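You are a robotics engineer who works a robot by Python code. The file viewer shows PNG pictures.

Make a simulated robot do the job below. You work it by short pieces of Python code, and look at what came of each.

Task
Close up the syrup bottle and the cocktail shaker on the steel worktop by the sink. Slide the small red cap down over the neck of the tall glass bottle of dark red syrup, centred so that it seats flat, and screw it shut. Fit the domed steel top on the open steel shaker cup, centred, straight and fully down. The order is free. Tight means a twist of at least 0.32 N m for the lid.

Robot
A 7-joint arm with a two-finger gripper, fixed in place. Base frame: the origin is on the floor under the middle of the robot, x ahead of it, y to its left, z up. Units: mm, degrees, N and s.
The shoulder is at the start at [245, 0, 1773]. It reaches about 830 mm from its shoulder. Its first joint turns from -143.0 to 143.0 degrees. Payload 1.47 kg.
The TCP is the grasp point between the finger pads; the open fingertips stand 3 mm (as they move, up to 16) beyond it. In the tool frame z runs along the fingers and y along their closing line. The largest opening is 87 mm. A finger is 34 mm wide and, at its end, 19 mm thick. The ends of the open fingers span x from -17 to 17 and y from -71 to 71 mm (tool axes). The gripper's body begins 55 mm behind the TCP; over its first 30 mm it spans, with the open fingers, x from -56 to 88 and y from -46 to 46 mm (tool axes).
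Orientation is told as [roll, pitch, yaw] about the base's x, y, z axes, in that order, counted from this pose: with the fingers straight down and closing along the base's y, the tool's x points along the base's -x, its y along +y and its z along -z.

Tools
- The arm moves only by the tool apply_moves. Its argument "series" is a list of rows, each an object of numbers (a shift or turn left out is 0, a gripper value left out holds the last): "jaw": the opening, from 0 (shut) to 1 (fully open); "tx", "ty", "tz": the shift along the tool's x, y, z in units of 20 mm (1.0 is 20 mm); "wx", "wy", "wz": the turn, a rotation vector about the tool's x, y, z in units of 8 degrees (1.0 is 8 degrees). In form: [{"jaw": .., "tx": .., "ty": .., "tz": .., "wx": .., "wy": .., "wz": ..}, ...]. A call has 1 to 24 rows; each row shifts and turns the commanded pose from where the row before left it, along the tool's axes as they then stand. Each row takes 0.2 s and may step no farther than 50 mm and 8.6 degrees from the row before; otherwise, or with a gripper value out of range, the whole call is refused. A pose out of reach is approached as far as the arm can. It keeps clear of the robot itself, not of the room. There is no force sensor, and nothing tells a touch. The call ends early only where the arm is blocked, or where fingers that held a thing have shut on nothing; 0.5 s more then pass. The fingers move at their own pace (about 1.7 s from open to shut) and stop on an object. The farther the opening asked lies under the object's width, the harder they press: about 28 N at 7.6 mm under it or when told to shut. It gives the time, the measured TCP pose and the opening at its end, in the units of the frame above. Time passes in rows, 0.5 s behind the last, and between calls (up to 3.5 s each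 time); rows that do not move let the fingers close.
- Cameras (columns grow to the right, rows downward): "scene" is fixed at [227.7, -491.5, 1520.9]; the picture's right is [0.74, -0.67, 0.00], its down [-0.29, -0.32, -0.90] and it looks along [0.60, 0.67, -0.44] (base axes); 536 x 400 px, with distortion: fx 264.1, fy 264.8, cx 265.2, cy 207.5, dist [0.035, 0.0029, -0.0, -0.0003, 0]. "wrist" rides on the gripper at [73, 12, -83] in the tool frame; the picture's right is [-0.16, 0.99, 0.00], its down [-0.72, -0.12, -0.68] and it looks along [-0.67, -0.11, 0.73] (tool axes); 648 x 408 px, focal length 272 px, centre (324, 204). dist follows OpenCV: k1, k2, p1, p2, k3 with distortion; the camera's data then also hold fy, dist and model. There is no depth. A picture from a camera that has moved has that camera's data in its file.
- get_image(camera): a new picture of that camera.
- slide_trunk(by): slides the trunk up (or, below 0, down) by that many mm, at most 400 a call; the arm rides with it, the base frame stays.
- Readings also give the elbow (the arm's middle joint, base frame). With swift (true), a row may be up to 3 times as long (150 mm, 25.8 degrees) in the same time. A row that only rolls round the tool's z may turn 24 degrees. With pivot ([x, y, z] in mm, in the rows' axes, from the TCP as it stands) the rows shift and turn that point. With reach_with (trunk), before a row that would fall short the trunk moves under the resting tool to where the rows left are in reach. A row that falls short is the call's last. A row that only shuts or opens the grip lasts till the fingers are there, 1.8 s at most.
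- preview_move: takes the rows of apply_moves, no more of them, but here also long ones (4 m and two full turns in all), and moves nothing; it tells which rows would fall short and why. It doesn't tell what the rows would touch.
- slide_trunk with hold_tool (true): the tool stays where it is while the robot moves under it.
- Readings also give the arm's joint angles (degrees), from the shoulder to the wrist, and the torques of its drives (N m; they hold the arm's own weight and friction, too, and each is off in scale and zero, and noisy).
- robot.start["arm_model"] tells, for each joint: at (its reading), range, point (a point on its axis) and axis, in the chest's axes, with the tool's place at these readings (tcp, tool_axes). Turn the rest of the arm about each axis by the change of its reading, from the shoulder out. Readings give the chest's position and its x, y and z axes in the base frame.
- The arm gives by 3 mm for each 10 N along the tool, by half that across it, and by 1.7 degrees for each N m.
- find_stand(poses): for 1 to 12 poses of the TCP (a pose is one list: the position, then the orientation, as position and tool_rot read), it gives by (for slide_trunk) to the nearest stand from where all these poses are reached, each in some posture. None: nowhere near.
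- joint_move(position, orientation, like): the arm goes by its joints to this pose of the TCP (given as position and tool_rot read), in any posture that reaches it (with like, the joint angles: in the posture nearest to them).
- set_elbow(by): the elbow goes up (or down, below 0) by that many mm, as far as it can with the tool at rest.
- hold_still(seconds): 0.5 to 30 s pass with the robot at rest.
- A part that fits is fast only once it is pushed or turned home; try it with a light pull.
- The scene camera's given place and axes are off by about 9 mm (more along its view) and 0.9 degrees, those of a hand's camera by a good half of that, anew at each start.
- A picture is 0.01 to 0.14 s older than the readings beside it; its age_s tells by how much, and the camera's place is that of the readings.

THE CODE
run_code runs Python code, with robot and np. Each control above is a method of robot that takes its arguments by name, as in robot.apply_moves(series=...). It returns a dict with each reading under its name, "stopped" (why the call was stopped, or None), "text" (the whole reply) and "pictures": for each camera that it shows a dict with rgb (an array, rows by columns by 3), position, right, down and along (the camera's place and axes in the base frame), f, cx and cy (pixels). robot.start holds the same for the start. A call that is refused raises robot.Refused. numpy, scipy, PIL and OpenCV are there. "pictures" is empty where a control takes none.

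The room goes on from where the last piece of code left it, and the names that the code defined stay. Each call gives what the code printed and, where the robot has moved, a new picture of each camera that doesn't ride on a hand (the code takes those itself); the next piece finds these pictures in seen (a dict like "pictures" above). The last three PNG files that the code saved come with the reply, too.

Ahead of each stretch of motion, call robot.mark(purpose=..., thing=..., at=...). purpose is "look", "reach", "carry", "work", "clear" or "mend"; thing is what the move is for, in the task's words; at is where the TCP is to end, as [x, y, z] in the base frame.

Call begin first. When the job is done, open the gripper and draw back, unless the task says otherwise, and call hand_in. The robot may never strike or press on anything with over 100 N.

Request:
begin()

```text
The code runs in /workdir/runs/start0.
clock: 0.0
position: [565.4, -198.5, 1347.9]
tool_rot: [0.0, -0.3, 0.0]
width: 86.5
joint angles: [1.9, 10.1, 36.1, 20.9, 68.8, -39.3, -8.9]
joint torques: [0.16, 7.46, 4.76, 1.04, 0.0, -0.01, -0.06]
elbow: [405.9, -173.6, 1530.3]
trunk travel left (down, up): [-1063.0, 177.0]
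chest position: [0.5, -0.2, 1688.0]
chest axes: [[1.0, -0.0002, 0.0], [0.0002, 1.0, 0.0], [0.0, 0.0, 1.0]]
at 0 s; pictures: scene
```

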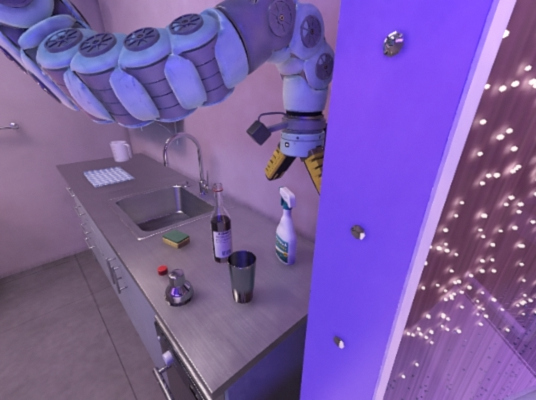

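```python
from PIL import Image
import cv2
print({k:v for k,v in robot.start.items() if k not in('pictures',)})
s=robot.get_image(camera='scene'); w=robot.get_image(camera='wrist')
print(w['text'])
S0=s['pictures']['scene']; W0=w['pictures']['wrist']
for p in (S0,W0): print({k:v for k,v in p.items() if k!='rgb'})
Image.fromarray(S0['rgb']).crop((130,160,330,330)).resize((1200,1020),Image.BICUBIC).save('s.png')
Image.fromarray(W0['rgb']).resize((1296,816),Image.BICUBIC).save('w.png')
```

```text
{'stopped': None, 'text': 'clock: 0.0\nposition: [565.4, -198.5, 1347.9]\ntool_rot: [0.0, -0.3, 0.0]\nwidth: 86.5\njoint angles: [1.9, 10.1, 36.1, 20.9, 68.8, -39.3, -8.9]\njoint torques: [0.16, 7.46, 4.76, 1.04, 0.0, -0.01, -0.06]\nelbow: [405.9, -173.6, 1530.3]\ntrunk travel left (down, up): [-1063.0, 177.0]\nchest position: [0.5, -0.2, 1688.0]\nchest axes: [[1.0, -0.0002, 0.0], [0.0002, 1.0, 0.0], [0.0, 0.0, 1.0]]', 'clock': 0.0, 'position': [565.4, -198.5, 1347.9], 'tool_rot': [0.0, -0.3, 0.0], 'width': 86.5, 'joint angles': [1.9, 10.1, 36.1, 20.9, 68.8, -39.3, -8.9], 'joint torques': [0.16, 7.46, 4.76, 1.04, 0.0, -0.01, -0.06], 'elbow': [405.9, -173.6, 1530.3], 'trunk travel left (down, up)': [-1063.0, 177.0], 'chest position': [0.5, -0.2, 1688.0], 'chest axes': [[1.0, -0.0002, 0.0], [0.0002, 1.0, 0.0], [0.0, 0.0, 1.0]], 'arm_model': {'at': [1.89, 10.12, 36.1, 20.87, 68.76, -39.34, -8.92], 'range': [[-141.0, 141.0], [-24.0, 37.0], [-36.0, 36.0], [-17.0, 37.0], [-164.0, 164.0], [-39.0, 39.0], [-172.0, 172.0]], 'point': [[245.0, 0.0, 85.0], [269.5, -0.8, -90.3], [311.5, -29.9, -163.6], [407.0, -173.6, -157.1], [447.9, -180.0, -134.9], [564.9, -198.3, -157.5], [565.1, -198.4, -217.5]], 'axis': [[0.0, 0.0, -1.0], [-0.099, -2.9984, 0.0], [-1.7246, 0.0569, -1.0112], [-1.9649, -1.1591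, 3.2857], [0.8707, -0.1368, 0.4724], [-0.4654, -2.9637, -0.0004], [0.0029, -0.0003, -1.0]], 'slides': [False, False, False, False, False, False, False], 'tcp': [565.4, -198.4, -339.9], 'tool_axes': [[-1.0, 0.0, -0.0029], [0.0, 1.0, -0.0003], [0.0029, -0.0003, -1.0]]}}
taken
{'position': array([ 227.7, -491.5, 1520.9]), 'right': array([ 0.7429, -0.6694,  0.    ]), 'down': array([-0.2922, -0.3243, -0.8997]), 'along': array([ 0.6022,  0.6684, -0.4365]), 'f': 264.1, 'cx': 265.2, 'cy': 207.5, 'fy': 264.8, 'dist': array([ 0.035 ,  0.0029, -0.    , -0.0003,  0.    ]), 'model': 'radial', 'age_s': 0.054}
{'position': array([ 492.3, -185.9, 1430.7]), 'right': array([1.589e-01, 9.873e-01, 2.000e-04]), 'down': array([ 0.7222, -0.1164,  0.6818]), 'along': array([ 0.6731, -0.1082, -0.7315]), 'f': 272.4, 'cx': 324.0, 'cy': 204.0, 'age_s': 0.043}
at 0 s; pictures: s.png, w.png
```

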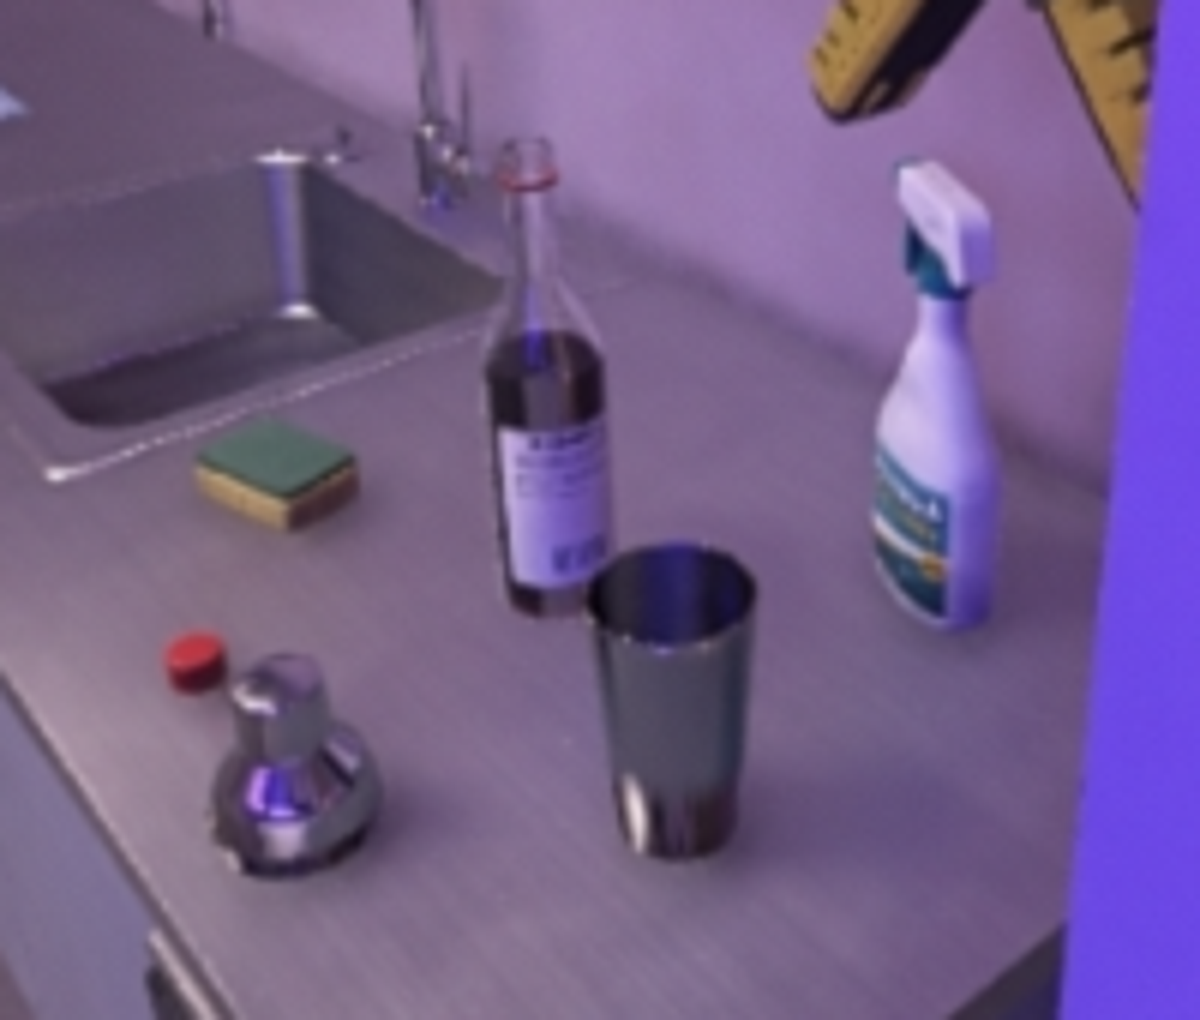

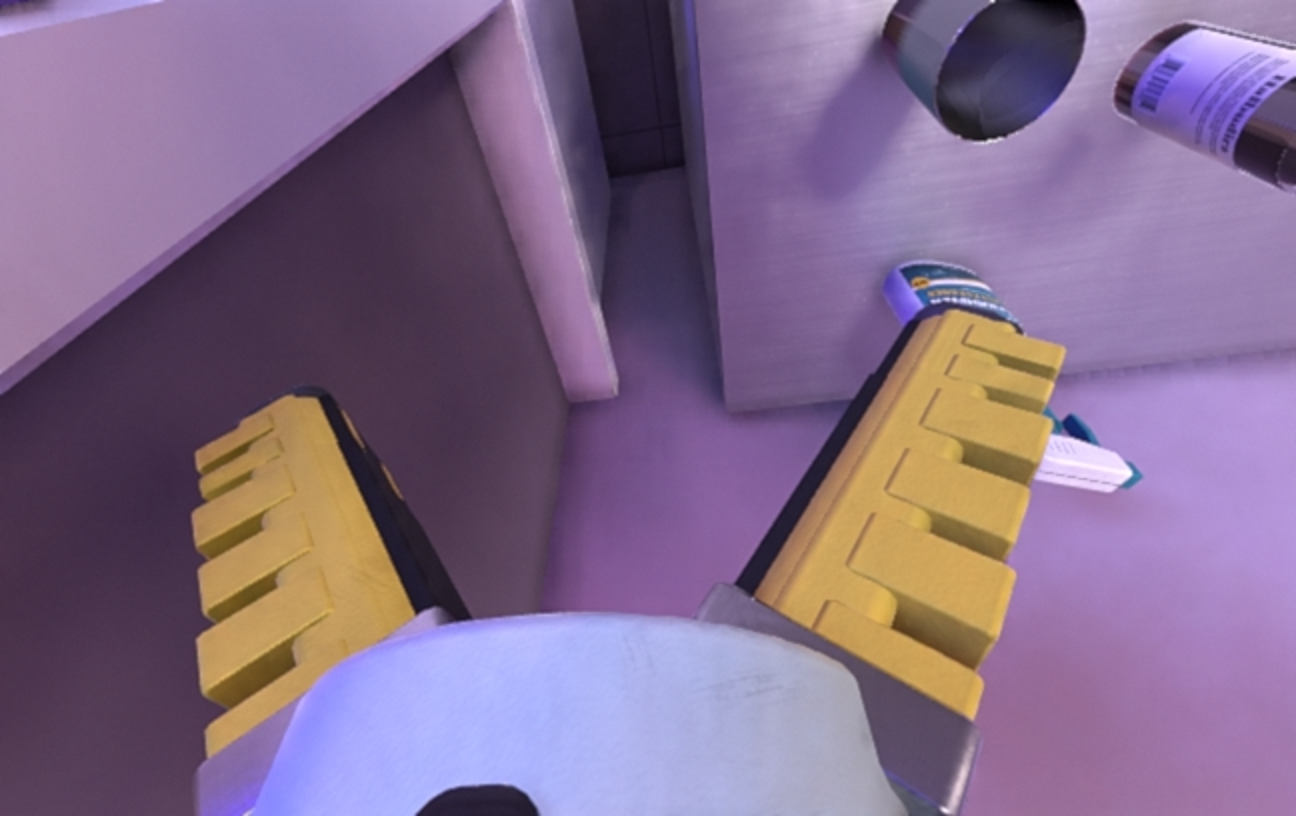

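```python
from scipy.spatial.transform import Rotation as Rot
from scipy.optimize import least_squares
np.set_printoptions(precision=2,suppress=True,linewidth=150)
def Kd(p):
    K=np.array([[p['f'],0,p['cx']],[0,p.get('fy',p['f']),p['cy']],[0,0,1.]])
    return K,np.array(p.get('dist',np.zeros(5)),float)
def Rc(p): return np.array([p['right'],p['down'],p['along']],float).T
def ray(p,uv):
    K,d=Kd(p); n=cv2.undistortPoints(np.array([[uv]],float),K,d)[0,0]
    v=Rc(p)@np.array([n[0],n[1],1]); return np.array(p['position'],float),v/np.linalg.norm(v)
def proj(p,X):
    K,d=Kd(p); X=np.atleast_2d(np.array(X,float)); c=(X-p['position'])@Rc(p)
    return cv2.projectPoints(c,np.zeros(3),np.zeros(3),K,d)[0][:,0]
def onz(p,uv,z):
    o,v=ray(p,uv); return o+v*(z-o[2])/v[2]
def tri(*obs):
    A=np.zeros((3,3));b=np.zeros(3);rs=[ray(p,uv) for p,uv in obs]
    for o,v in rs:
        M=np.eye(3)-np.outer(v,v);A+=M;b+=M@o
    X=np.linalg.solve(A,b)
    return X,[round(float(np.linalg.norm(np.cross(X-o,v))),1) for o,v in rs]
def sc(x,y): return (130+x/6-.5,160+y/6-.5)
print('cup rim',tri((S0,sc(672,595)),(W0,(505,31))))
print('spray nozzle',tri((S0,sc(900,165)),(W0,(568,238))))
for z in (880,900,920):
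    print(z,'cap',onz(S0,sc(197,672),z),'dome',onz(S0,sc(298,820),z),'cup',onz(S0,sc(680,820),z),'bottle',onz(S0,sc(560,585),z),'spray',onz(S0,sc(935,600),z))
    print('  edge w',onz(W0,(364,206),z),onz(W0,(347,0),z),'edge s',onz(S0,(214,396),z),onz(S0,(306,315),z), onz(S0,(58,166),z))
def crop(p,box,k,name,pts=None,curves=None):
    x0,y0,x1,y1=box
    im=np.array(Image.fromarray(p['rgb']).crop(box).resize(((x1-x0)*k,(y1-y0)*k),Image.BICUBIC))
    for c,col in (curves or []):
        uv=(proj(p,c)+0.5-[x0,y0])*k
        for q in uv: cv2.circle(im,(int(round(q[0])),int(round(q[1]))),1,col,-1)
    Image.fromarray(im).save(name)
crop(S0,(0,0,536,400),3,'s.png')
crop(W0,(420,0,648,110),6,'w.png')
```

```text
cup rim (array([ 594.59,   15.78, 1055.  ]), [1.4, 1.4])
spray nozzle (array([ 817.95,   89.83, 1196.7 ]), [1.6, 1.6])
880 cap [468.39 342.98 880.  ] dome [458.68 185.62 880.  ] cup [612.46  45.15 880.  ] bottle [682.46 266.84 880.  ] spray [856.63  87.64 880.  ]
  edge w [1024.25 -158.67  880.  ] [ 556.88 -158.26  880.  ] edge s [ 382.34 -148.97  880.  ] [ 707.47 -142.89  880.  ] [ 393.64 2150.91  880.  ]
900 cap [460.88 316.94 900.  ] dome [451.47 164.49 900.  ] cup [600.45  28.41 900.  ] bottle [668.27 243.17 900.  ] spray [837.    69.57 900.  ]
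  edge w [1004.93 -159.66  900.  ] [ 554.54 -159.27  900.  ] edge s [ 377.51 -159.66  900.  ] [ 692.5  -153.76  900.  ] [ 388.47 2068.45  900.  ]
920 cap [453.37 290.9  920.  ] dome [444.27 143.36 920.  ] cup [588.45  11.66 920.  ] bottle [654.08 219.51 920.  ] spray [817.38  51.49 920.  ]
  edge w [ 985.62 -160.65  920.  ] [ 552.19 -160.27  920.  ] edge s [ 372.69 -170.35  920.  ] [ 677.53 -164.64  920.  ] [ 383.29 1985.99  920.  ]
at 0 s; pictures: s.png, w.png
```

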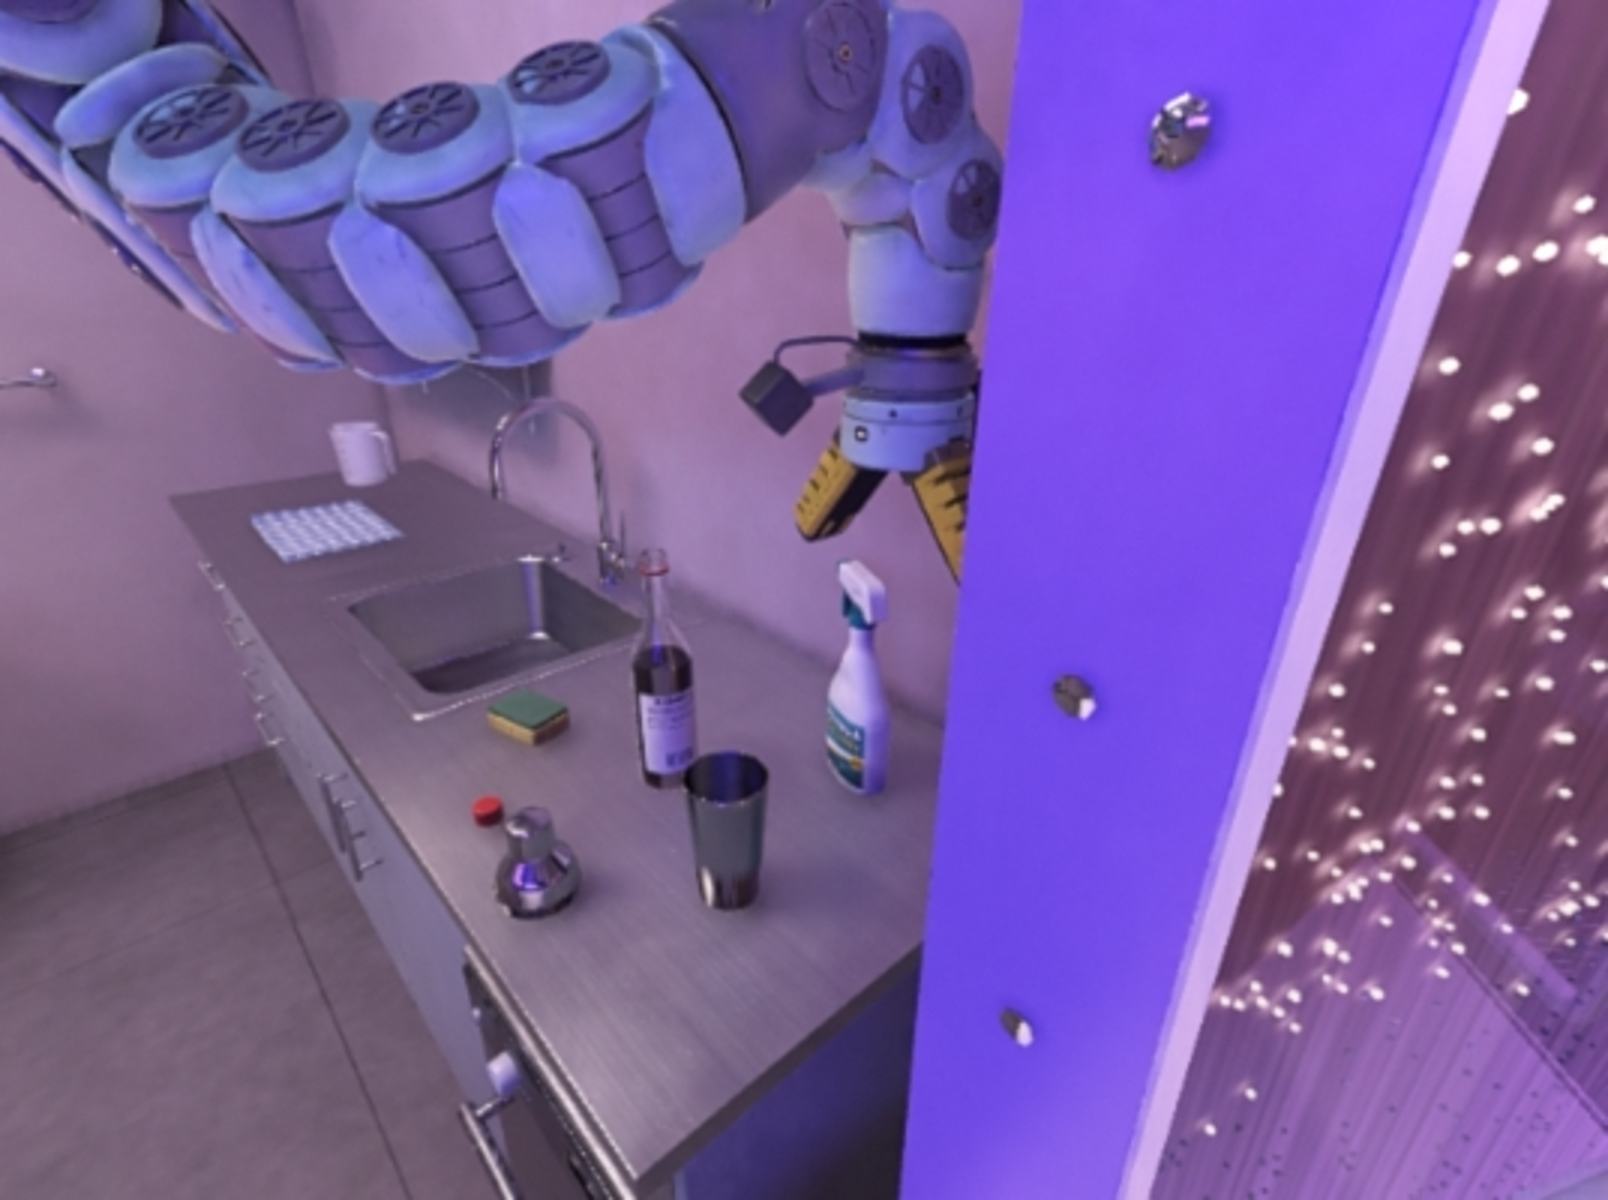

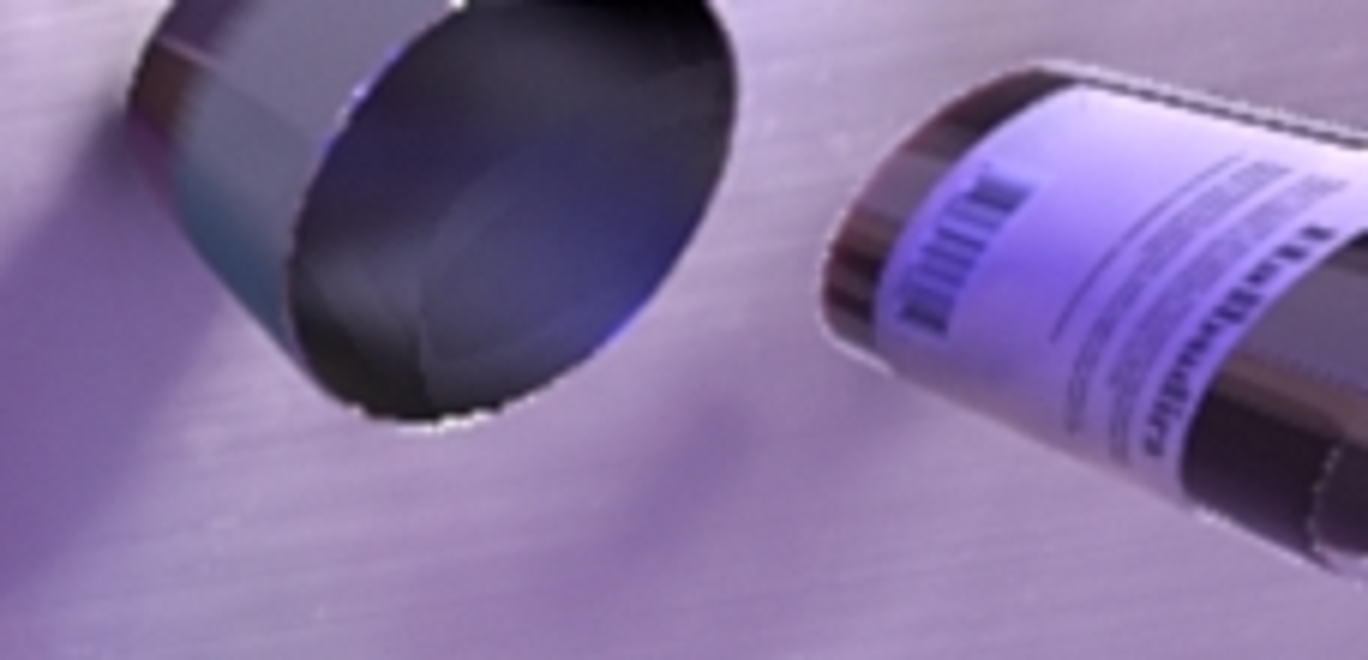

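```python
R0=np.diag([-1.,1,-1])
def Rt(rpy): return Rot.from_euler('xyz',rpy,degrees=True).as_matrix()@R0
def on_axis(p,uv,xy):
    o,v=ray(p,uv); t=np.dot(np.array(xy)-o[:2],v[:2])/np.dot(v[:2],v[:2]); return o+t*v
print('bottle top',on_axis(S0,sc(526,150),(665,235)),'dome top',on_axis(S0,sc(277,683),(450,160)),'cap top',on_axis(S0,sc(196,654),(459,310)))
for poses in ([[450,160,985,0,0,0]],[[595,16,1130,0,0,0]],[[459,310,925,0,0,0]],[[665,235,1210,0,0,0]],
   [[450,160,985,0,0,0],[595,16,1190,0,0,0],[595,16,1120,0,0,0]],
   [[459,310,925,0,0,0],[665,235,1260,0,0,170],[665,235,1200,0,0,0]],
   [[450,160,985,0,0,0],[595,16,1190,0,0,0],[459,310,925,0,0,0],[665,235,1260,0,0,170],[665,235,1200,0,0,0]]):
    print(robot.find_stand(poses=poses)['text'])
AM=robot.start['arm_model']
def fk(q,chestz=1688.):
    T=np.eye(4);pts=[]
    for i in range(7):
        a=np.array(AM['axis'][i]);p=np.array(AM['point'][i])
        pts.append((T@np.r_[p,1])[:3]+[0.5,-.2,chestz])
        R=Rot.from_rotvec(a*np.radians(q[i]-AM['at'][i])).as_matrix()
        M=np.eye(4);M[:3,:3]=R;M[:3,3]=p-R@p;T=T@M
    return (T@np.r_[AM['tcp'],1])[:3]+[0.5,-.2,chestz],T[:3,:3]@np.array(AM['tool_axes']).T,np.array(pts)
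print(fk(AM['at']));print(fk(np.zeros(7)))
```

```text
bottle top [ 665.14  234.91 1202.59] dome top [451.53 159.47 993.91] cap top [460.26 309.63 918.03]
by: -200.0
by: -100.0
by: -400.0
by: -200.0
by: -100.0
by: -300.0
by: None
(array([ 565.9, -198.6, 1348.1]), array([[-1.,  0.,  0.],
       [ 0.,  1., -0.],
       [-0., -0., -1.]]), array([[ 245.5,   -0.2, 1773. ],
       [ 270. ,   -1. , 1597.7],
       [ 312. ,  -30.1, 1524.4],
       [ 407.5, -173.8, 1530.9],
       [ 448.4, -180.2, 1553.1],
       [ 565.4, -198.5, 1530.5],
       [ 565.6, -198.6, 1470.5]]))
(array([ 284.  ,  -27.86, 1042.15]), array([[-1., -0.,  0.],
       [-0.,  1.,  0.],
       [-0.,  0., -1.]]), array([[ 245.5 ,   -0.2 , 1773.  ],
       [ 270.01,   -0.19, 1597.7 ],
       [ 270.01,  -27.89, 1512.75],
       [ 359.77,  -27.94, 1365.25],
       [ 359.81,  -27.93, 1318.27],
       [ 283.97,  -27.85, 1224.55],
       [ 284.02,  -27.92, 1164.55]]))
at 0 s; pictures: scene
```

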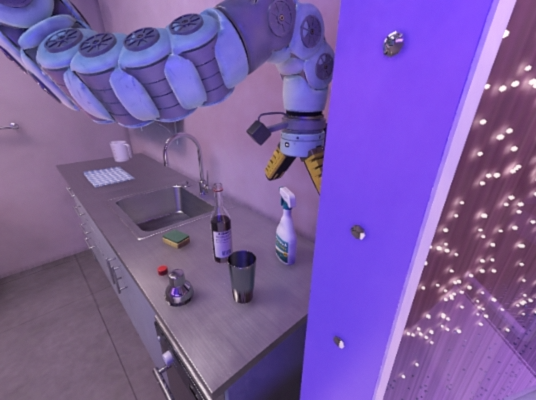

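```python
rng=np.array(AM['range'])
def ik(P,R,q0,chestz,reg=0.02):
    def f(q):
        p,Rr,_=fk(q,chestz)
        return np.r_[p-P,np.degrees(Rot.from_matrix(Rr@R.T).as_rotvec())*4,reg*(q-q0)]
    q0=np.clip(q0,rng[:,0]+.01,rng[:,1]-.01)
    r=least_squares(f,q0,bounds=(rng[:,0],rng[:,1]),max_nfev=60)
    return r.x,np.linalg.norm(r.fun[:6])
q0=np.array(AM['at'])
for name,xy in dict(dome=(450,160),cup=(595,16),cap=(459,310),bot=(665,235)).items():
    q=q0.copy(); q[0]-=np.degrees(np.arctan2(xy[1],xy[0]-245))+32
    print(name)
    for z in range(1450,1020,-40):
        q,e=ik(np.r_[xy,z],Rt([0,0,0]),q,1688.)
        print('  ',z,q.round(0),round(e,1))
```

```text
dome
   1450 [-35.  17.  36.  37. 127. -39. 113.] 50.8
   1410 [-38.  14.  36.  36. 117. -39. 109.] 36.8
   1370 [-42.  10.  36.  36. 106. -39. 103.] 22.1
   1330 [-47.   7.  36.  34.  96. -39.  99.] 4.3
   1290 [-50.   4.  36.  33.  86. -37.  95.] 0.0
   1250 [-55.   1.  36.  32.  78. -35.  91.] 0.0
   1210 [-63.  -2.  36.  29.  72. -31.  87.] 0.0
   1170 [-71.  -3.  34.  25.  66. -28.  81.] 0.0
   1130 [-78.  -4.  29.  20.  60. -25.  71.] 0.0
   1090 [-77.   0.  20.  13.  46. -21.  52.] 0.0
   1050 [-55.   3.   6.  12.  12. -19.  46.] 21.6
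cup
   1450 [-11.  13.  36.  29.  95. -39.  47.] 70.0
   1410 [-16.  11.  36.  28.  88. -39.  43.] 49.1
   1370 [-22.   9.  36.  26.  81. -39.  38.] 25.7
   1330 [-27.   8.  36.  24.  76. -39.  35.] 0.0
   1290 [-31.   6.  35.  23.  71. -36.  32.] 0.0
   1250 [-35.   5.  34.  20.  65. -33.  26.] 0.0
   1210 [-39.   5.  30.  16.  57. -30.  18.] 0.0
   1170 [-30.   9.  17.  12.  31. -27.   7.] 0.0
   1130 [-17.   9.   7.  12.  12. -24.   8.] 18.3
   1090 [-17.   7.   6.  12.  12. -22.   9.] 43.0
   1050 [-18.   6.   6.  12.  11. -20.  10.] 70.2
cap
   1450 [-112.   29.   36.    3.    4.  -34.   40.] 0.0
   1410 [-108.   27.   34.    1.    9.  -31.   40.] 0.0
   1370 [-103.   25.   32.    0.   15.  -28.   39.] 0.0
   1330 [-99.  22.  29.   0.  20. -26.  40.] 0.0
   1290 [-95.  19.  26.   1.  25. -25.  41.] 0.0
   1250 [-91.  16.  23.   4.  29. -25.  45.] 0.0
   1210 [-82.  12.  17.  10.  27. -28.  56.] 0.0
   1170 [-69.  11.   7.  12.  12. -27.  60.] 14.6
   1130 [-69.   9.   7.  12.  12. -24.  61.] 35.7
   1090 [-70.   8.   6.  12.  11. -22.  62.] 59.6
   1050 [-71.   6.   6.  12.  11. -20.  63.] 86.0
bot
   1450 [-42.  24.   8.  12.   5. -39.  31.] 35.6
   1410 [-42.  23.   8.  12.   6. -37.  31.] 34.7
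   1370 [-42.  21.   8.  12.   7. -35.  31.] 36.6
   1330 [-42.  19.   8.  12.   8. -33.  32.] 41.4
   1290 [-42.  17.   7.  12.   9. -31.  32.] 49.1
   1250 [-42.  16.   7.  12.   9. -29.  33.] 59.6
   1210 [-42.  14.   7.  12.  10. -27.  33.] 73.0
   1170 [-43.  12.   7.  12.  10. -25.  34.] 89.3
   1130 [-43.  11.   7.  12.  10. -23.  34.] 108.2
   1090 [-44.  10.   7.  12.  10. -22.  35.] 129.6
   1050 [-44.   8.   7.  12.  10. -20.  36.] 153.3
at 0 s; pictures: none, as the robot has not moved
```

```python
rs=np.random.RandomState(0)
def allik(P,R,chestz=1688.,n=14):
    out=[]
    for i in range(n):
        qq=rs.uniform(rng[:,0],rng[:,1]); qq[0]=-np.degrees(np.arctan2(P[1],P[0]-245))+rs.uniform(-50,50); qq[6]*=.3
        q,e=ik(np.array(P,float),R,qq,chestz,0.002)
        if e<8: out.append((q.round(0),round(e,1)))
    return out
import time;t=time.time()
for z in (1650,1600,1550,1500,1450,1400,1350,1300):
    print(z)
    for q,e in sorted(allik([665,235,z],Rt([0,0,0])),key=lambda a:a[0][2]): print('   ',q,e)
print(time.time()-t)
```

```text
1650
1600
1550
1500
1450
1400
1350
1300
5.2501304149627686
at 0 s; pictures: none, as the robot has not moved
```

```python
cur=robot.start
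def rowto(P0,Ra,P1,Rb,jaw=None):
    d=Ra.T@(np.array(P1,float)-P0)/20; w=np.degrees(Rot.from_matrix(Ra.T@Rb).as_rotvec())/8
    r=dict(tx=float(d[0]),ty=float(d[1]),tz=float(d[2]),wx=float(w[0]),wy=float(w[1]),wz=float(w[2]))
    if jaw is not None: r['jaw']=float(jaw)
    return r
P0=np.array(cur['position']);Ra=Rt(cur['tool_rot'])
for z in (1550,1500,1450,1410,1350,1300):
    print(z,robot.preview_move(series=[rowto(P0,Ra,[665,235,z],Rt([0,0,0]))])['text'])
for z in (1450,1400,1350):
  for qq in ([-50,30,20,-10,0,-30,0],[-10,30,-20,-10,0,-30,0],[-30,35,0,-10,0,-30,0],[-30,20,0,10,160,30,0],[-30,20,0,10,-160,30,0],[-60,25,36,10,10,-30,0]):
    print(z,ik(np.array([665,235,z]),Rt([0,0,0]),np.array(qq,float),1688.,0.002))
```

```text
1550 would fall short: row 1 (row 1: joint 3, 6 at its end (1 is at the shoulder); short by 485.0 mm and 0.0 degrees; another posture of the arm reaches the last pose; with reach_with the robot looks for a place from which the rows are in reach)
1500 would fall short: row 1 (row 1: joint 3, 6 at its end (1 is at the shoulder); short by 465.0 mm and 0.0 degrees; another posture of the arm reaches the last pose; with reach_with the robot looks for a place from which the rows are in reach)
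1450 would fall short: row 1 (row 1: joint 3, 6 at its end (1 is at the shoulder); short by 445.0 mm and 0.0 degrees; another posture of the arm reaches the last pose; with reach_with the robot looks for a place from which the rows are in reach)
1410 would fall short: row 1 (row 1: joint 3, 6 at its end (1 is at the shoulder); short by 437.0 mm and 0.0 degrees; another posture of the arm reaches the last pose; with reach_with the robot looks for a place from which the rows are in reach)
1350 every row is in reach
1300 every row is in reach
1450 (array([-42.47,  24.39,   7.59,  12.21,   4.94, -38.98,  30.58]), np.float64(35.649884412391245))
1450 (array([-42.45,  24.39,   7.58,  12.21,   4.93, -38.98,  30.58]), np.float64(35.64989211032739))
1450 (array([-42.45,  24.39,   7.58,  12.22,   4.94, -38.98,  30.58]), np.float64(35.64981298318063))
1450 (array([ -17.25,   22.7 ,  -11.23,    0.12,  164.  ,   20.96, -135.89]), np.float64(55.25457928535484))
1450 (array([ -56.32,   22.47,   16.34,   -0.09, -164.  ,   21.54, -159.79]), np.float64(41.999239678459666))
1450 (array([-42.47,  24.39,   7.6 ,  12.21,   4.94, -38.97,  30.58]), np.float64(35.64993703809818))
1400 (array([-42.22,  22.16,   7.62,  12.22,   6.44, -36.85,  31.04]), np.float64(34.8988085594077))
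1400 (array([-42.22,  22.16,   7.62,  12.22,   6.44, -36.85,  31.04]), np.float64(34.898808513726195))
1400 (array([-42.22,  22.16,   7.62,  12.22,   6.44, -36.85,  31.04]), np.float64(34.898808536314085))
1400 (array([ -18.74,   21.22,   -9.61,   -0.92,  164.  ,   18.18, -135.91]), np.float64(50.666976964274404))
1400 (array([ -53.26,   21.01,   13.54,   -1.05, -164.  ,   18.77, -158.91]), np.float64(38.38256572927749))
1400 (array([-42.22,  22.16,   7.62,  12.22,   6.44, -36.85,  31.04]), np.float64(34.898808539744024))
1350 (array([-42.1 ,  19.94,   7.59,  12.2 ,   7.67, -34.48,  31.49]), np.float64(38.630531861549564))
1350 (array([-42.1 ,  19.94,   7.59,  12.2 ,   7.67, -34.48,  31.49]), np.float64(38.63053187560326))
1350 (array([-42.1 ,  19.94,   7.59,  12.2 ,   7.67, -34.48,  31.49]), np.float64(38.63053188521913))
1350 (array([ -21.03,   19.61,   -7.57,   -1.7 ,  164.  ,   15.37, -136.01]), np.float64(51.097248845395974))
1350 (array([ -50.18,   19.28,   10.82,   -1.54, -164.  ,   16.09, -157.89]), np.float64(40.40753915068401))
1350 (array([-42.1 ,  19.94,   7.59,  12.2 ,   7.67, -34.48,  31.49]), np.float64(38.63053187030626))
at 0 s; pictures: scene
```

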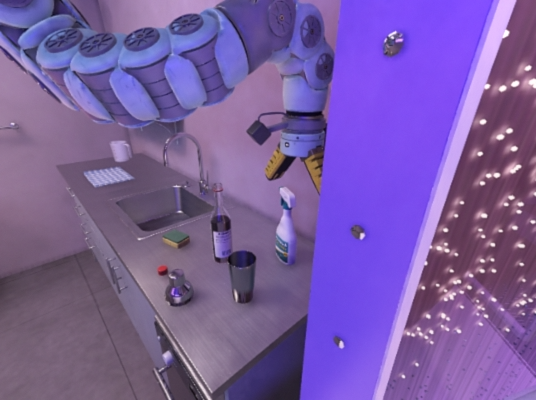

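```python
I=Rt([0,0,0])
for name,xy in dict(dome=(450,160),cup=(595,16),cap=(459,310),bot=(665,235)).items():
    o=[]
    for z in range(1500,950,-50):
        mid=np.r_[xy,1300.]
        t=robot.preview_move(series=[rowto(P0,Ra,mid,I),rowto(mid,I,np.r_[xy,z],I)])['text']
        o.append((z,'ok' if t.startswith('every') else t[18:110]))
    print(name); [print('   ',a) for a in o]
```

```text
dome
    (1500, 'row 2 (row 2: joint 3, 4, 6 at its end (1 is at the shoulder); short by 139.0 mm and 0.0 deg')
    (1450, 'row 2 (row 2: joint 3, 4, 6 at its end (1 is at the shoulder); short by 89.0 mm and 0.0 degr')
    (1400, 'row 2 (row 2: joint 3, 4, 6 at its end (1 is at the shoulder); short by 39.0 mm and 0.0 degr')
    (1350, 'ok')
    (1300, 'ok')
    (1250, 'ok')
    (1200, 'ok')
    (1150, 'ok')
    (1100, 'ok')
    (1050, 'ok')
    (1000, 'row 2 (row 2: the arm is stretched; short by 9.0 mm and 0.0 degrees; the last pose is in rea')
cup
    (1500, 'row 2 (row 2: joint 3, 6 at its end (1 is at the shoulder); short by 155.0 mm and 0.0 degree')
    (1450, 'row 2 (row 2: joint 3, 6 at its end (1 is at the shoulder); short by 105.0 mm and 0.0 degree')
    (1400, 'row 2 (row 2: joint 3, 6 at its end (1 is at the shoulder); short by 55.0 mm and 0.0 degrees')
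    (1350, 'row 2 (row 2: joint 3, 6 at its end (1 is at the shoulder); short by 5.0 mm and 0.0 degrees;')
    (1300, 'ok')
    (1250, 'ok')
    (1200, 'ok')
    (1150, 'ok')
    (1100, 'ok')
    (1050, "row 2 (row 2: the arm can't take that pose from this posture; short by 29.0 mm and 0.0 degre")
    (1000, "row 2 (row 2: the arm can't take that pose from this posture; short by 79.0 mm and 0.0 degre")
cap
    (1500, 'row 2 (row 2: joint 3, 6 at its end (1 is at the shoulder); short by 152.0 mm and 0.0 degree')
    (1450, 'row 2 (row 2: joint 3, 6 at its end (1 is at the shoulder); short by 102.0 mm and 0.0 degree')
    (1400, 'row 2 (row 2: joint 3, 6 at its end (1 is at the shoulder); short by 52.0 mm and 0.0 degrees')
    (1350, 'ok')
    (1300, 'ok')
    (1250, 'ok')
    (1200, 'ok')
    (1150, 'ok')
    (1100, 'ok')
    (1050, "row 2 (row 2: the arm can't take that pose from this posture; short by 49.0 mm and 0.0 degre")
    (1000, "row 2 (row 2: the arm can't take that pose from this posture; short by 99.0 mm and 0.0 degre")
bot
    (1500, 'ok')
    (1450, 'ok')
    (1400, 'ok')
    (1350, 'ok')
    (1300, 'ok')
    (1250, "row 2 (row 2: the arm can't take that pose from this posture; short by 25.0 mm and 0.0 degre")
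    (1200, "row 2 (row 2: the arm can't take that pose from this posture; short by 75.0 mm and 0.0 degre")
    (1150, "row 2 (row 2: the arm can't take that pose from this posture; short by 125.0 mm and 0.0 degr")
    (1100, "row 2 (row 2: the arm can't take that pose from this posture; short by 175.0 mm and 0.0 degr")
    (1050, "row 2 (row 2: the arm can't take that pose from this posture; short by 225.0 mm and 0.0 degr")
    (1000, "row 2 (row 2: the arm can't take that pose from this posture; short by 275.0 mm and 0.0 degr")
at 0 s; pictures: scene
```

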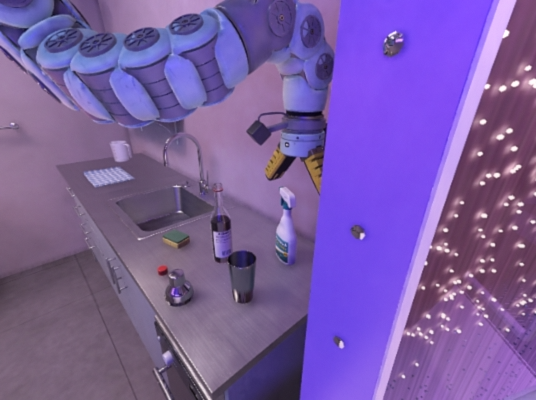

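```python
def show(r):
    print({k:r[k] for k in ('clock','position','tool_rot','width','joint angles','joint torques','chest position','stopped') if k in r})
def pose(): return np.array(cur['position'],float),Rt(cur['tool_rot'])
def plan(P1,R1=None,jaw=None,vmax=42.,n=None,frm=None,wmax=7.5):
    Pa,Ra=frm if frm else pose(); P1=np.array(P1,float); R1=Ra if R1 is None else R1
    rv=Rot.from_matrix(Ra.T@R1).as_rotvec(); L=np.linalg.norm(P1-Pa); A=np.degrees(np.linalg.norm(rv))
    if n is None:
        n=int(np.ceil(max(L/vmax,A/wmax,1)))
        if n>2:n+=1
    w=np.ones(n)
    if n>3: w[0]=w[-1]=.5
    s=np.r_[0,np.cumsum(w)/w.sum()]
    ps=[(Pa+(P1-Pa)*u,Ra@Rot.from_rotvec(rv*u).as_matrix()) for u in s]
    return [rowto(*ps[i],*ps[i+1],jaw) for i in range(n)]
LOG=[]
def do(rows,**k):
    global cur
    cur=robot.apply_moves(series=rows,**k); show(cur); LOG.append({k:v for k,v in cur.items() if k!='pictures'})
    if cur['stopped']: print(cur['text'])
    return cur
def go(*a,**k): return do(plan(*a,**k))
WP=[W0]; W0['tcp']=np.array(robot.start['position']); W0['rot']=robot.start['tool_rot']
def snap(name='w.png'):
    p=robot.get_image(camera='wrist')['pictures']['wrist']; p['tcp']=np.array(cur['position']);p['rot']=cur['tool_rot'];p['width']=cur['width'];WP.append(p)
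    crop(p,(0,0,648,408),2,name); print('pic',len(WP)-1); return p
A=np.array(robot.start['position']);B=np.array([450,160,1235.])
robot.mark(purpose='reach',thing='domed steel top',at=[450,160,980])
go(A+(B-A)*.6,I); snap('w1.png')
go(B,I); snap('w2.png')
```

```text
{'clock': 1.9, 'position': [496.2, 16.4, 1279.5], 'tool_rot': [-0.1, 0.1, -0.2], 'width': 86.5, 'joint angles': [-3.3, 1.8, 31.1, 33.7, 73.3, -37.8, 46.2], 'joint torques': [0.37, 6.12, 1.15, 1.2, 0.09, 0.04, -0.09], 'chest position': [-0.1, 0.7, 1687.2], 'stopped': None}
pic 1
{'clock': 3.5, 'position': [448.7, 160.7, 1238.5], 'tool_rot': [0.0, 0.1, -0.2], 'width': 86.5, 'joint angles': [-47.5, 0.0, 29.4, 30.3, 62.7, -35.2, 75.1], 'joint torques': [0.4, 5.83, 2.14, 1.7, 0.08, 0.04, -0.11], 'chest position': [-0.1, 0.7, 1687.7], 'stopped': None}
pic 2
at 3 s; pictures: scene, w1.png, w2.png
```

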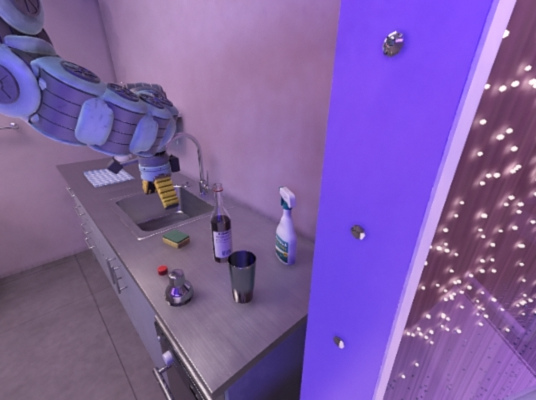

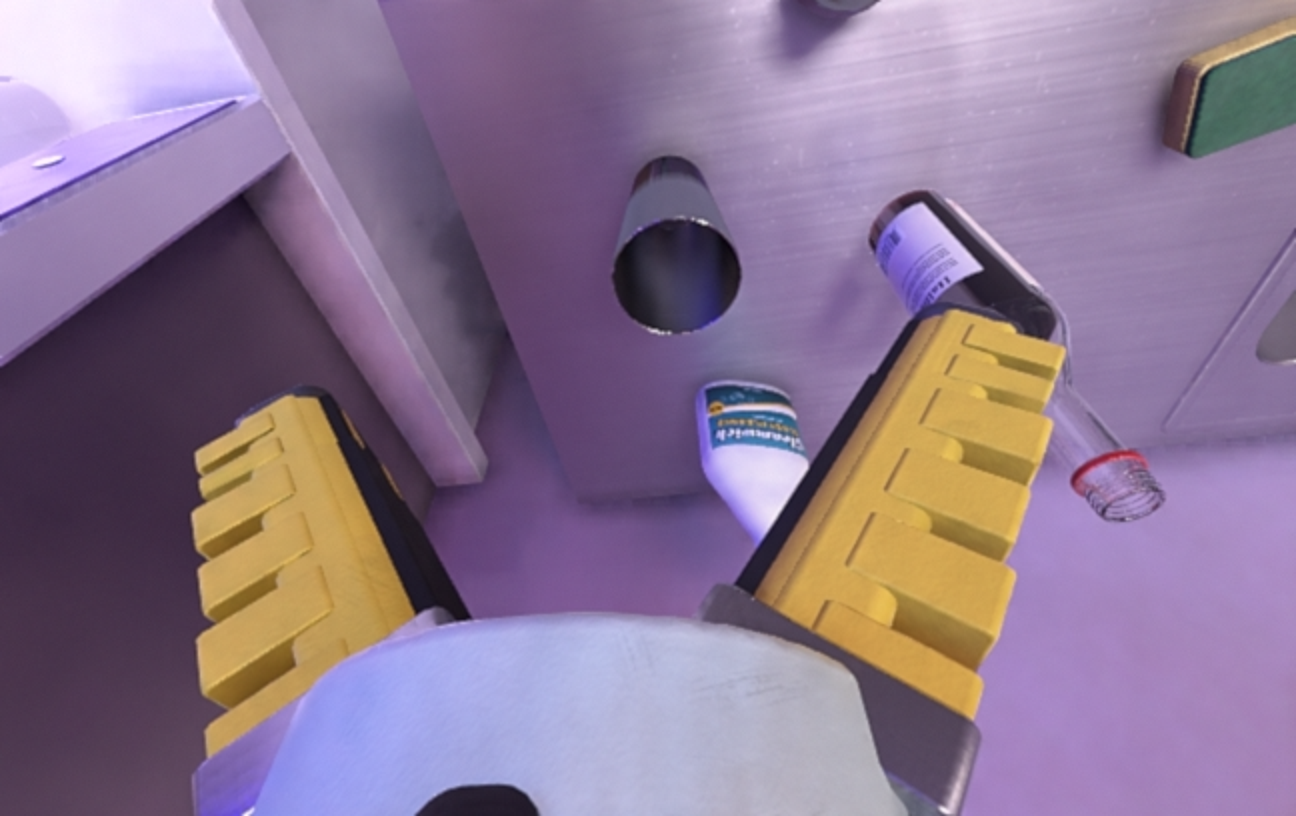

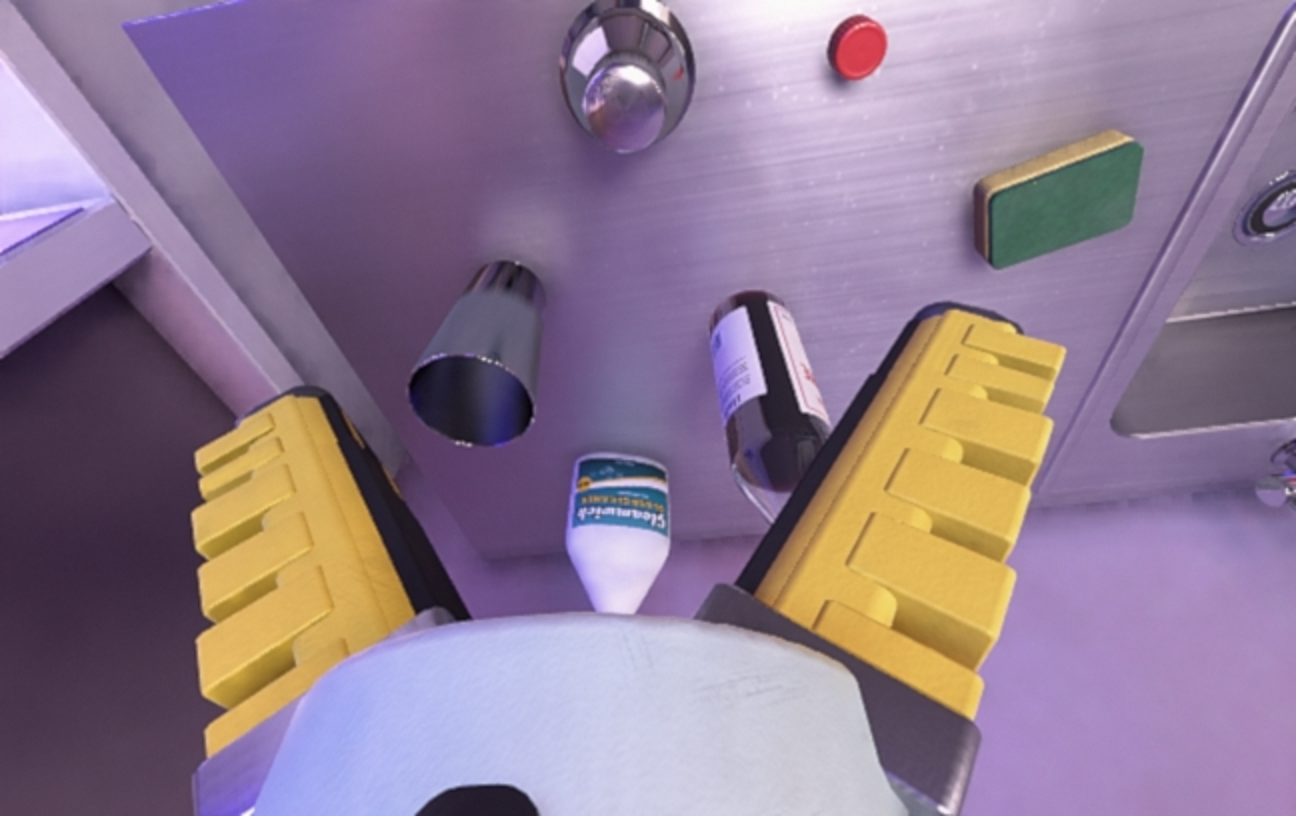

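```python
cur=robot.slide_trunk(by=-120); show(cur); snap('w1.png')
crop(WP[1],(295,70,385,175),10,'a.png')
crop(WP[2],(195,122,285,230),10,'b.png')
```

```text
{'clock': 6.1, 'position': [448.4, 160.9, 1116.8], 'tool_rot': [0.0, 0.2, -0.1], 'width': 86.5, 'joint angles': [-47.4, 0.0, 29.3, 30.3, 62.4, -35.2, 74.9], 'joint torques': [0.16, 6.05, 2.05, 1.67, -0.01, 0.03, -0.03], 'chest position': [0.3, -0.0, 1567.9], 'stopped': None}
pic 3
at 6 s; pictures: scene, w1.png, a.png, b.png
```

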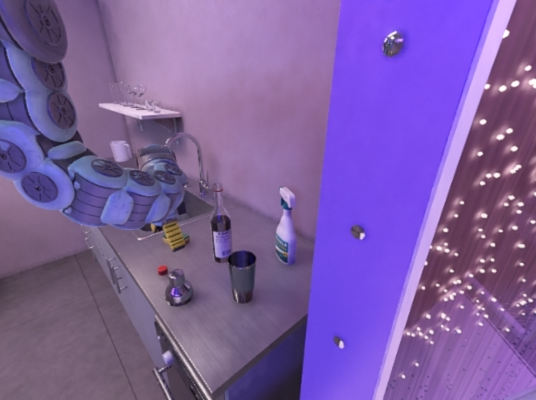

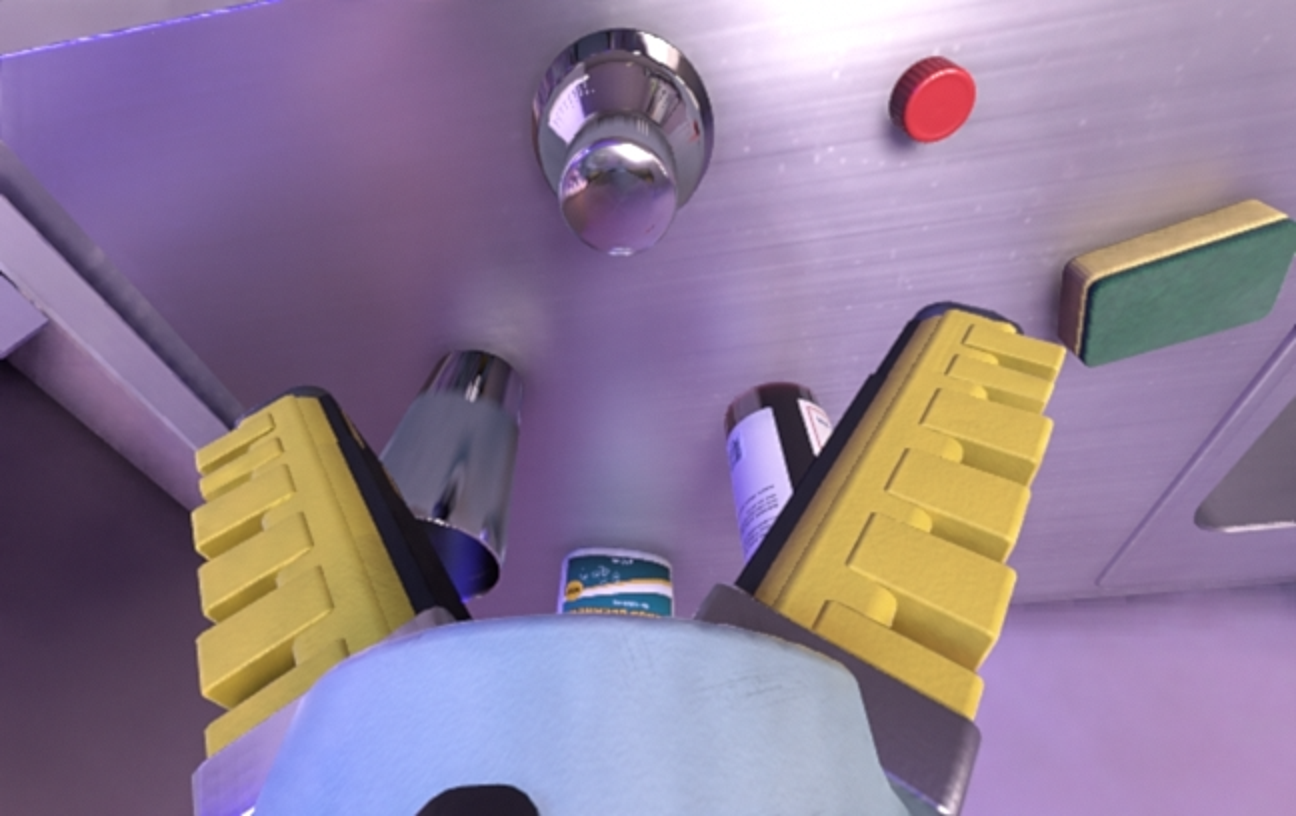

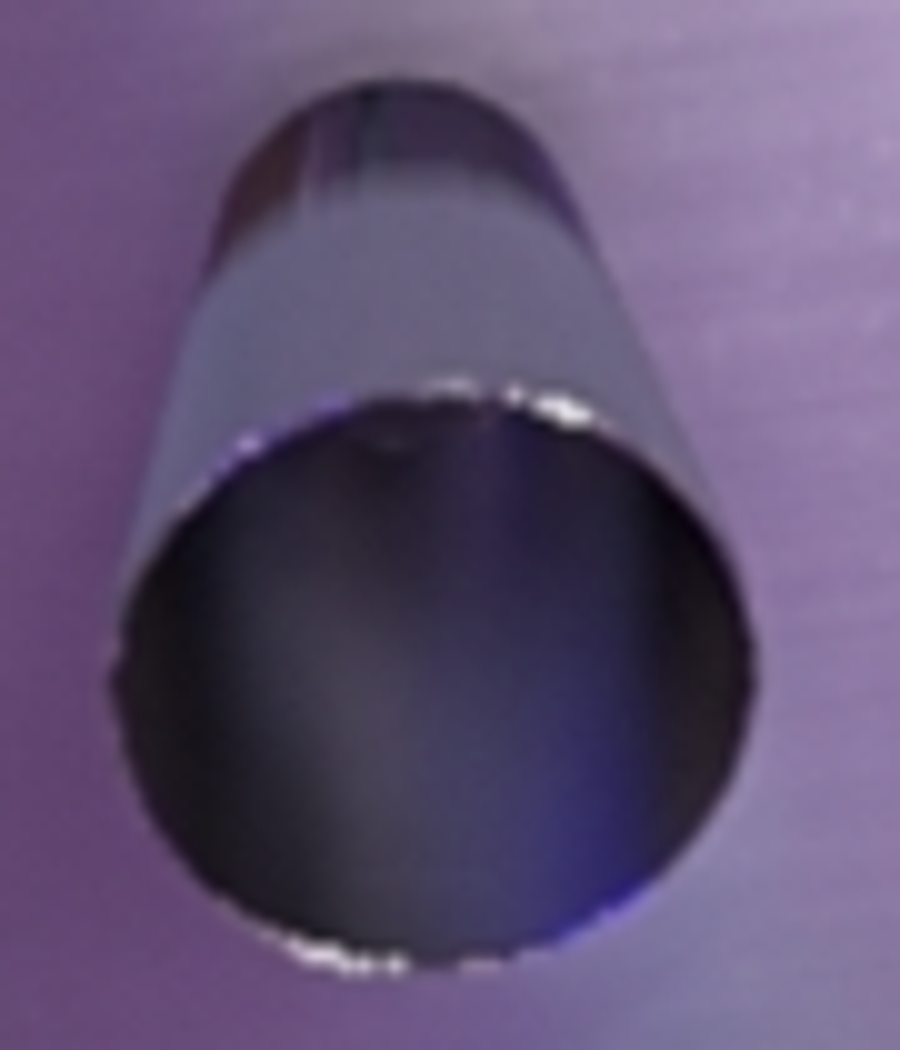

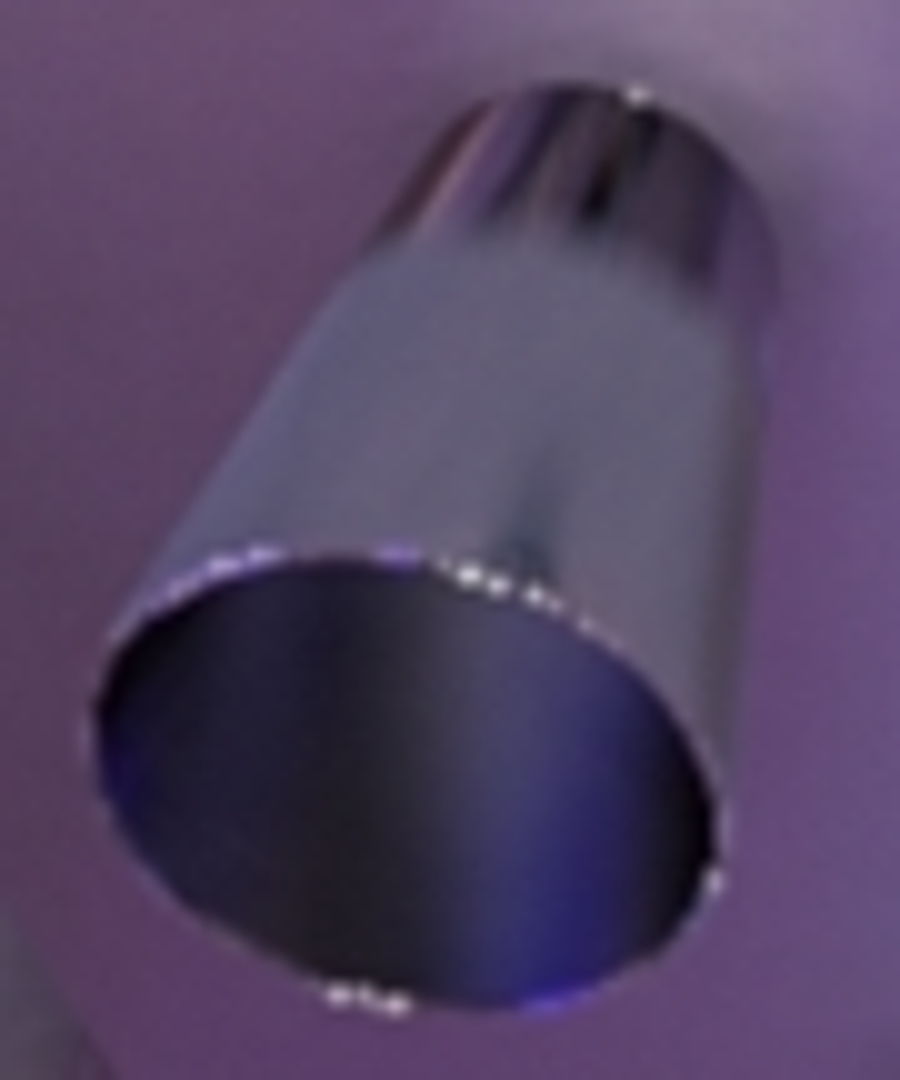

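```python
crop(WP[3],(255,5,370,135),8,'a.png')
crop(WP[2],(270,0,360,85),10,'b.png')
def multi(items,name):
    ims=[]
    for p,box,k,*c in items:
        crop(p,box,k,'_t.bmp',curves=c[0] if c else None); ims.append(Image.open('_t.bmp').copy())
    o=Image.new('RGB',(sum(i.width for i in ims),max(i.height for i in ims)));x=0
    for i in ims:o.paste(i,(x,0));x+=i.width
    o.save(name)
multi([(WP[3],(440,22,495,77),10),(WP[2],(405,0,455,50),10),(S0,(150,255,200,315),10)],'c.png')
for p in WP:
    R=Rt(p['rot']); print(R.T@(p['position']-p['tcp']),(R.T@Rc(p)).T.round(4).tolist())
```

```text
[ 72.67  12.6  -83.18] [[-0.1589, 0.9873, 0.0006], [-0.7258, -0.1164, -0.678], [-0.6693, -0.1082, 0.735]]
[ 73.88  10.8  -82.29] [[-0.1557, 0.9879, 0.0007], [-0.7207, -0.1131, -0.684], [-0.6755, -0.107, 0.7295]]
[ 73.28  12.04 -80.77] [[-0.1555, 0.9878, -0.0005], [-0.7224, -0.114, -0.682], [-0.6738, -0.1056, 0.7314]]
[ 73.31  10.37 -83.84] [[-0.1559, 0.9878, 0.0001], [-0.7239, -0.1142, -0.6803], [-0.672, -0.1061, 0.7329]]
at 6 s; pictures: a.png, b.png, c.png
```

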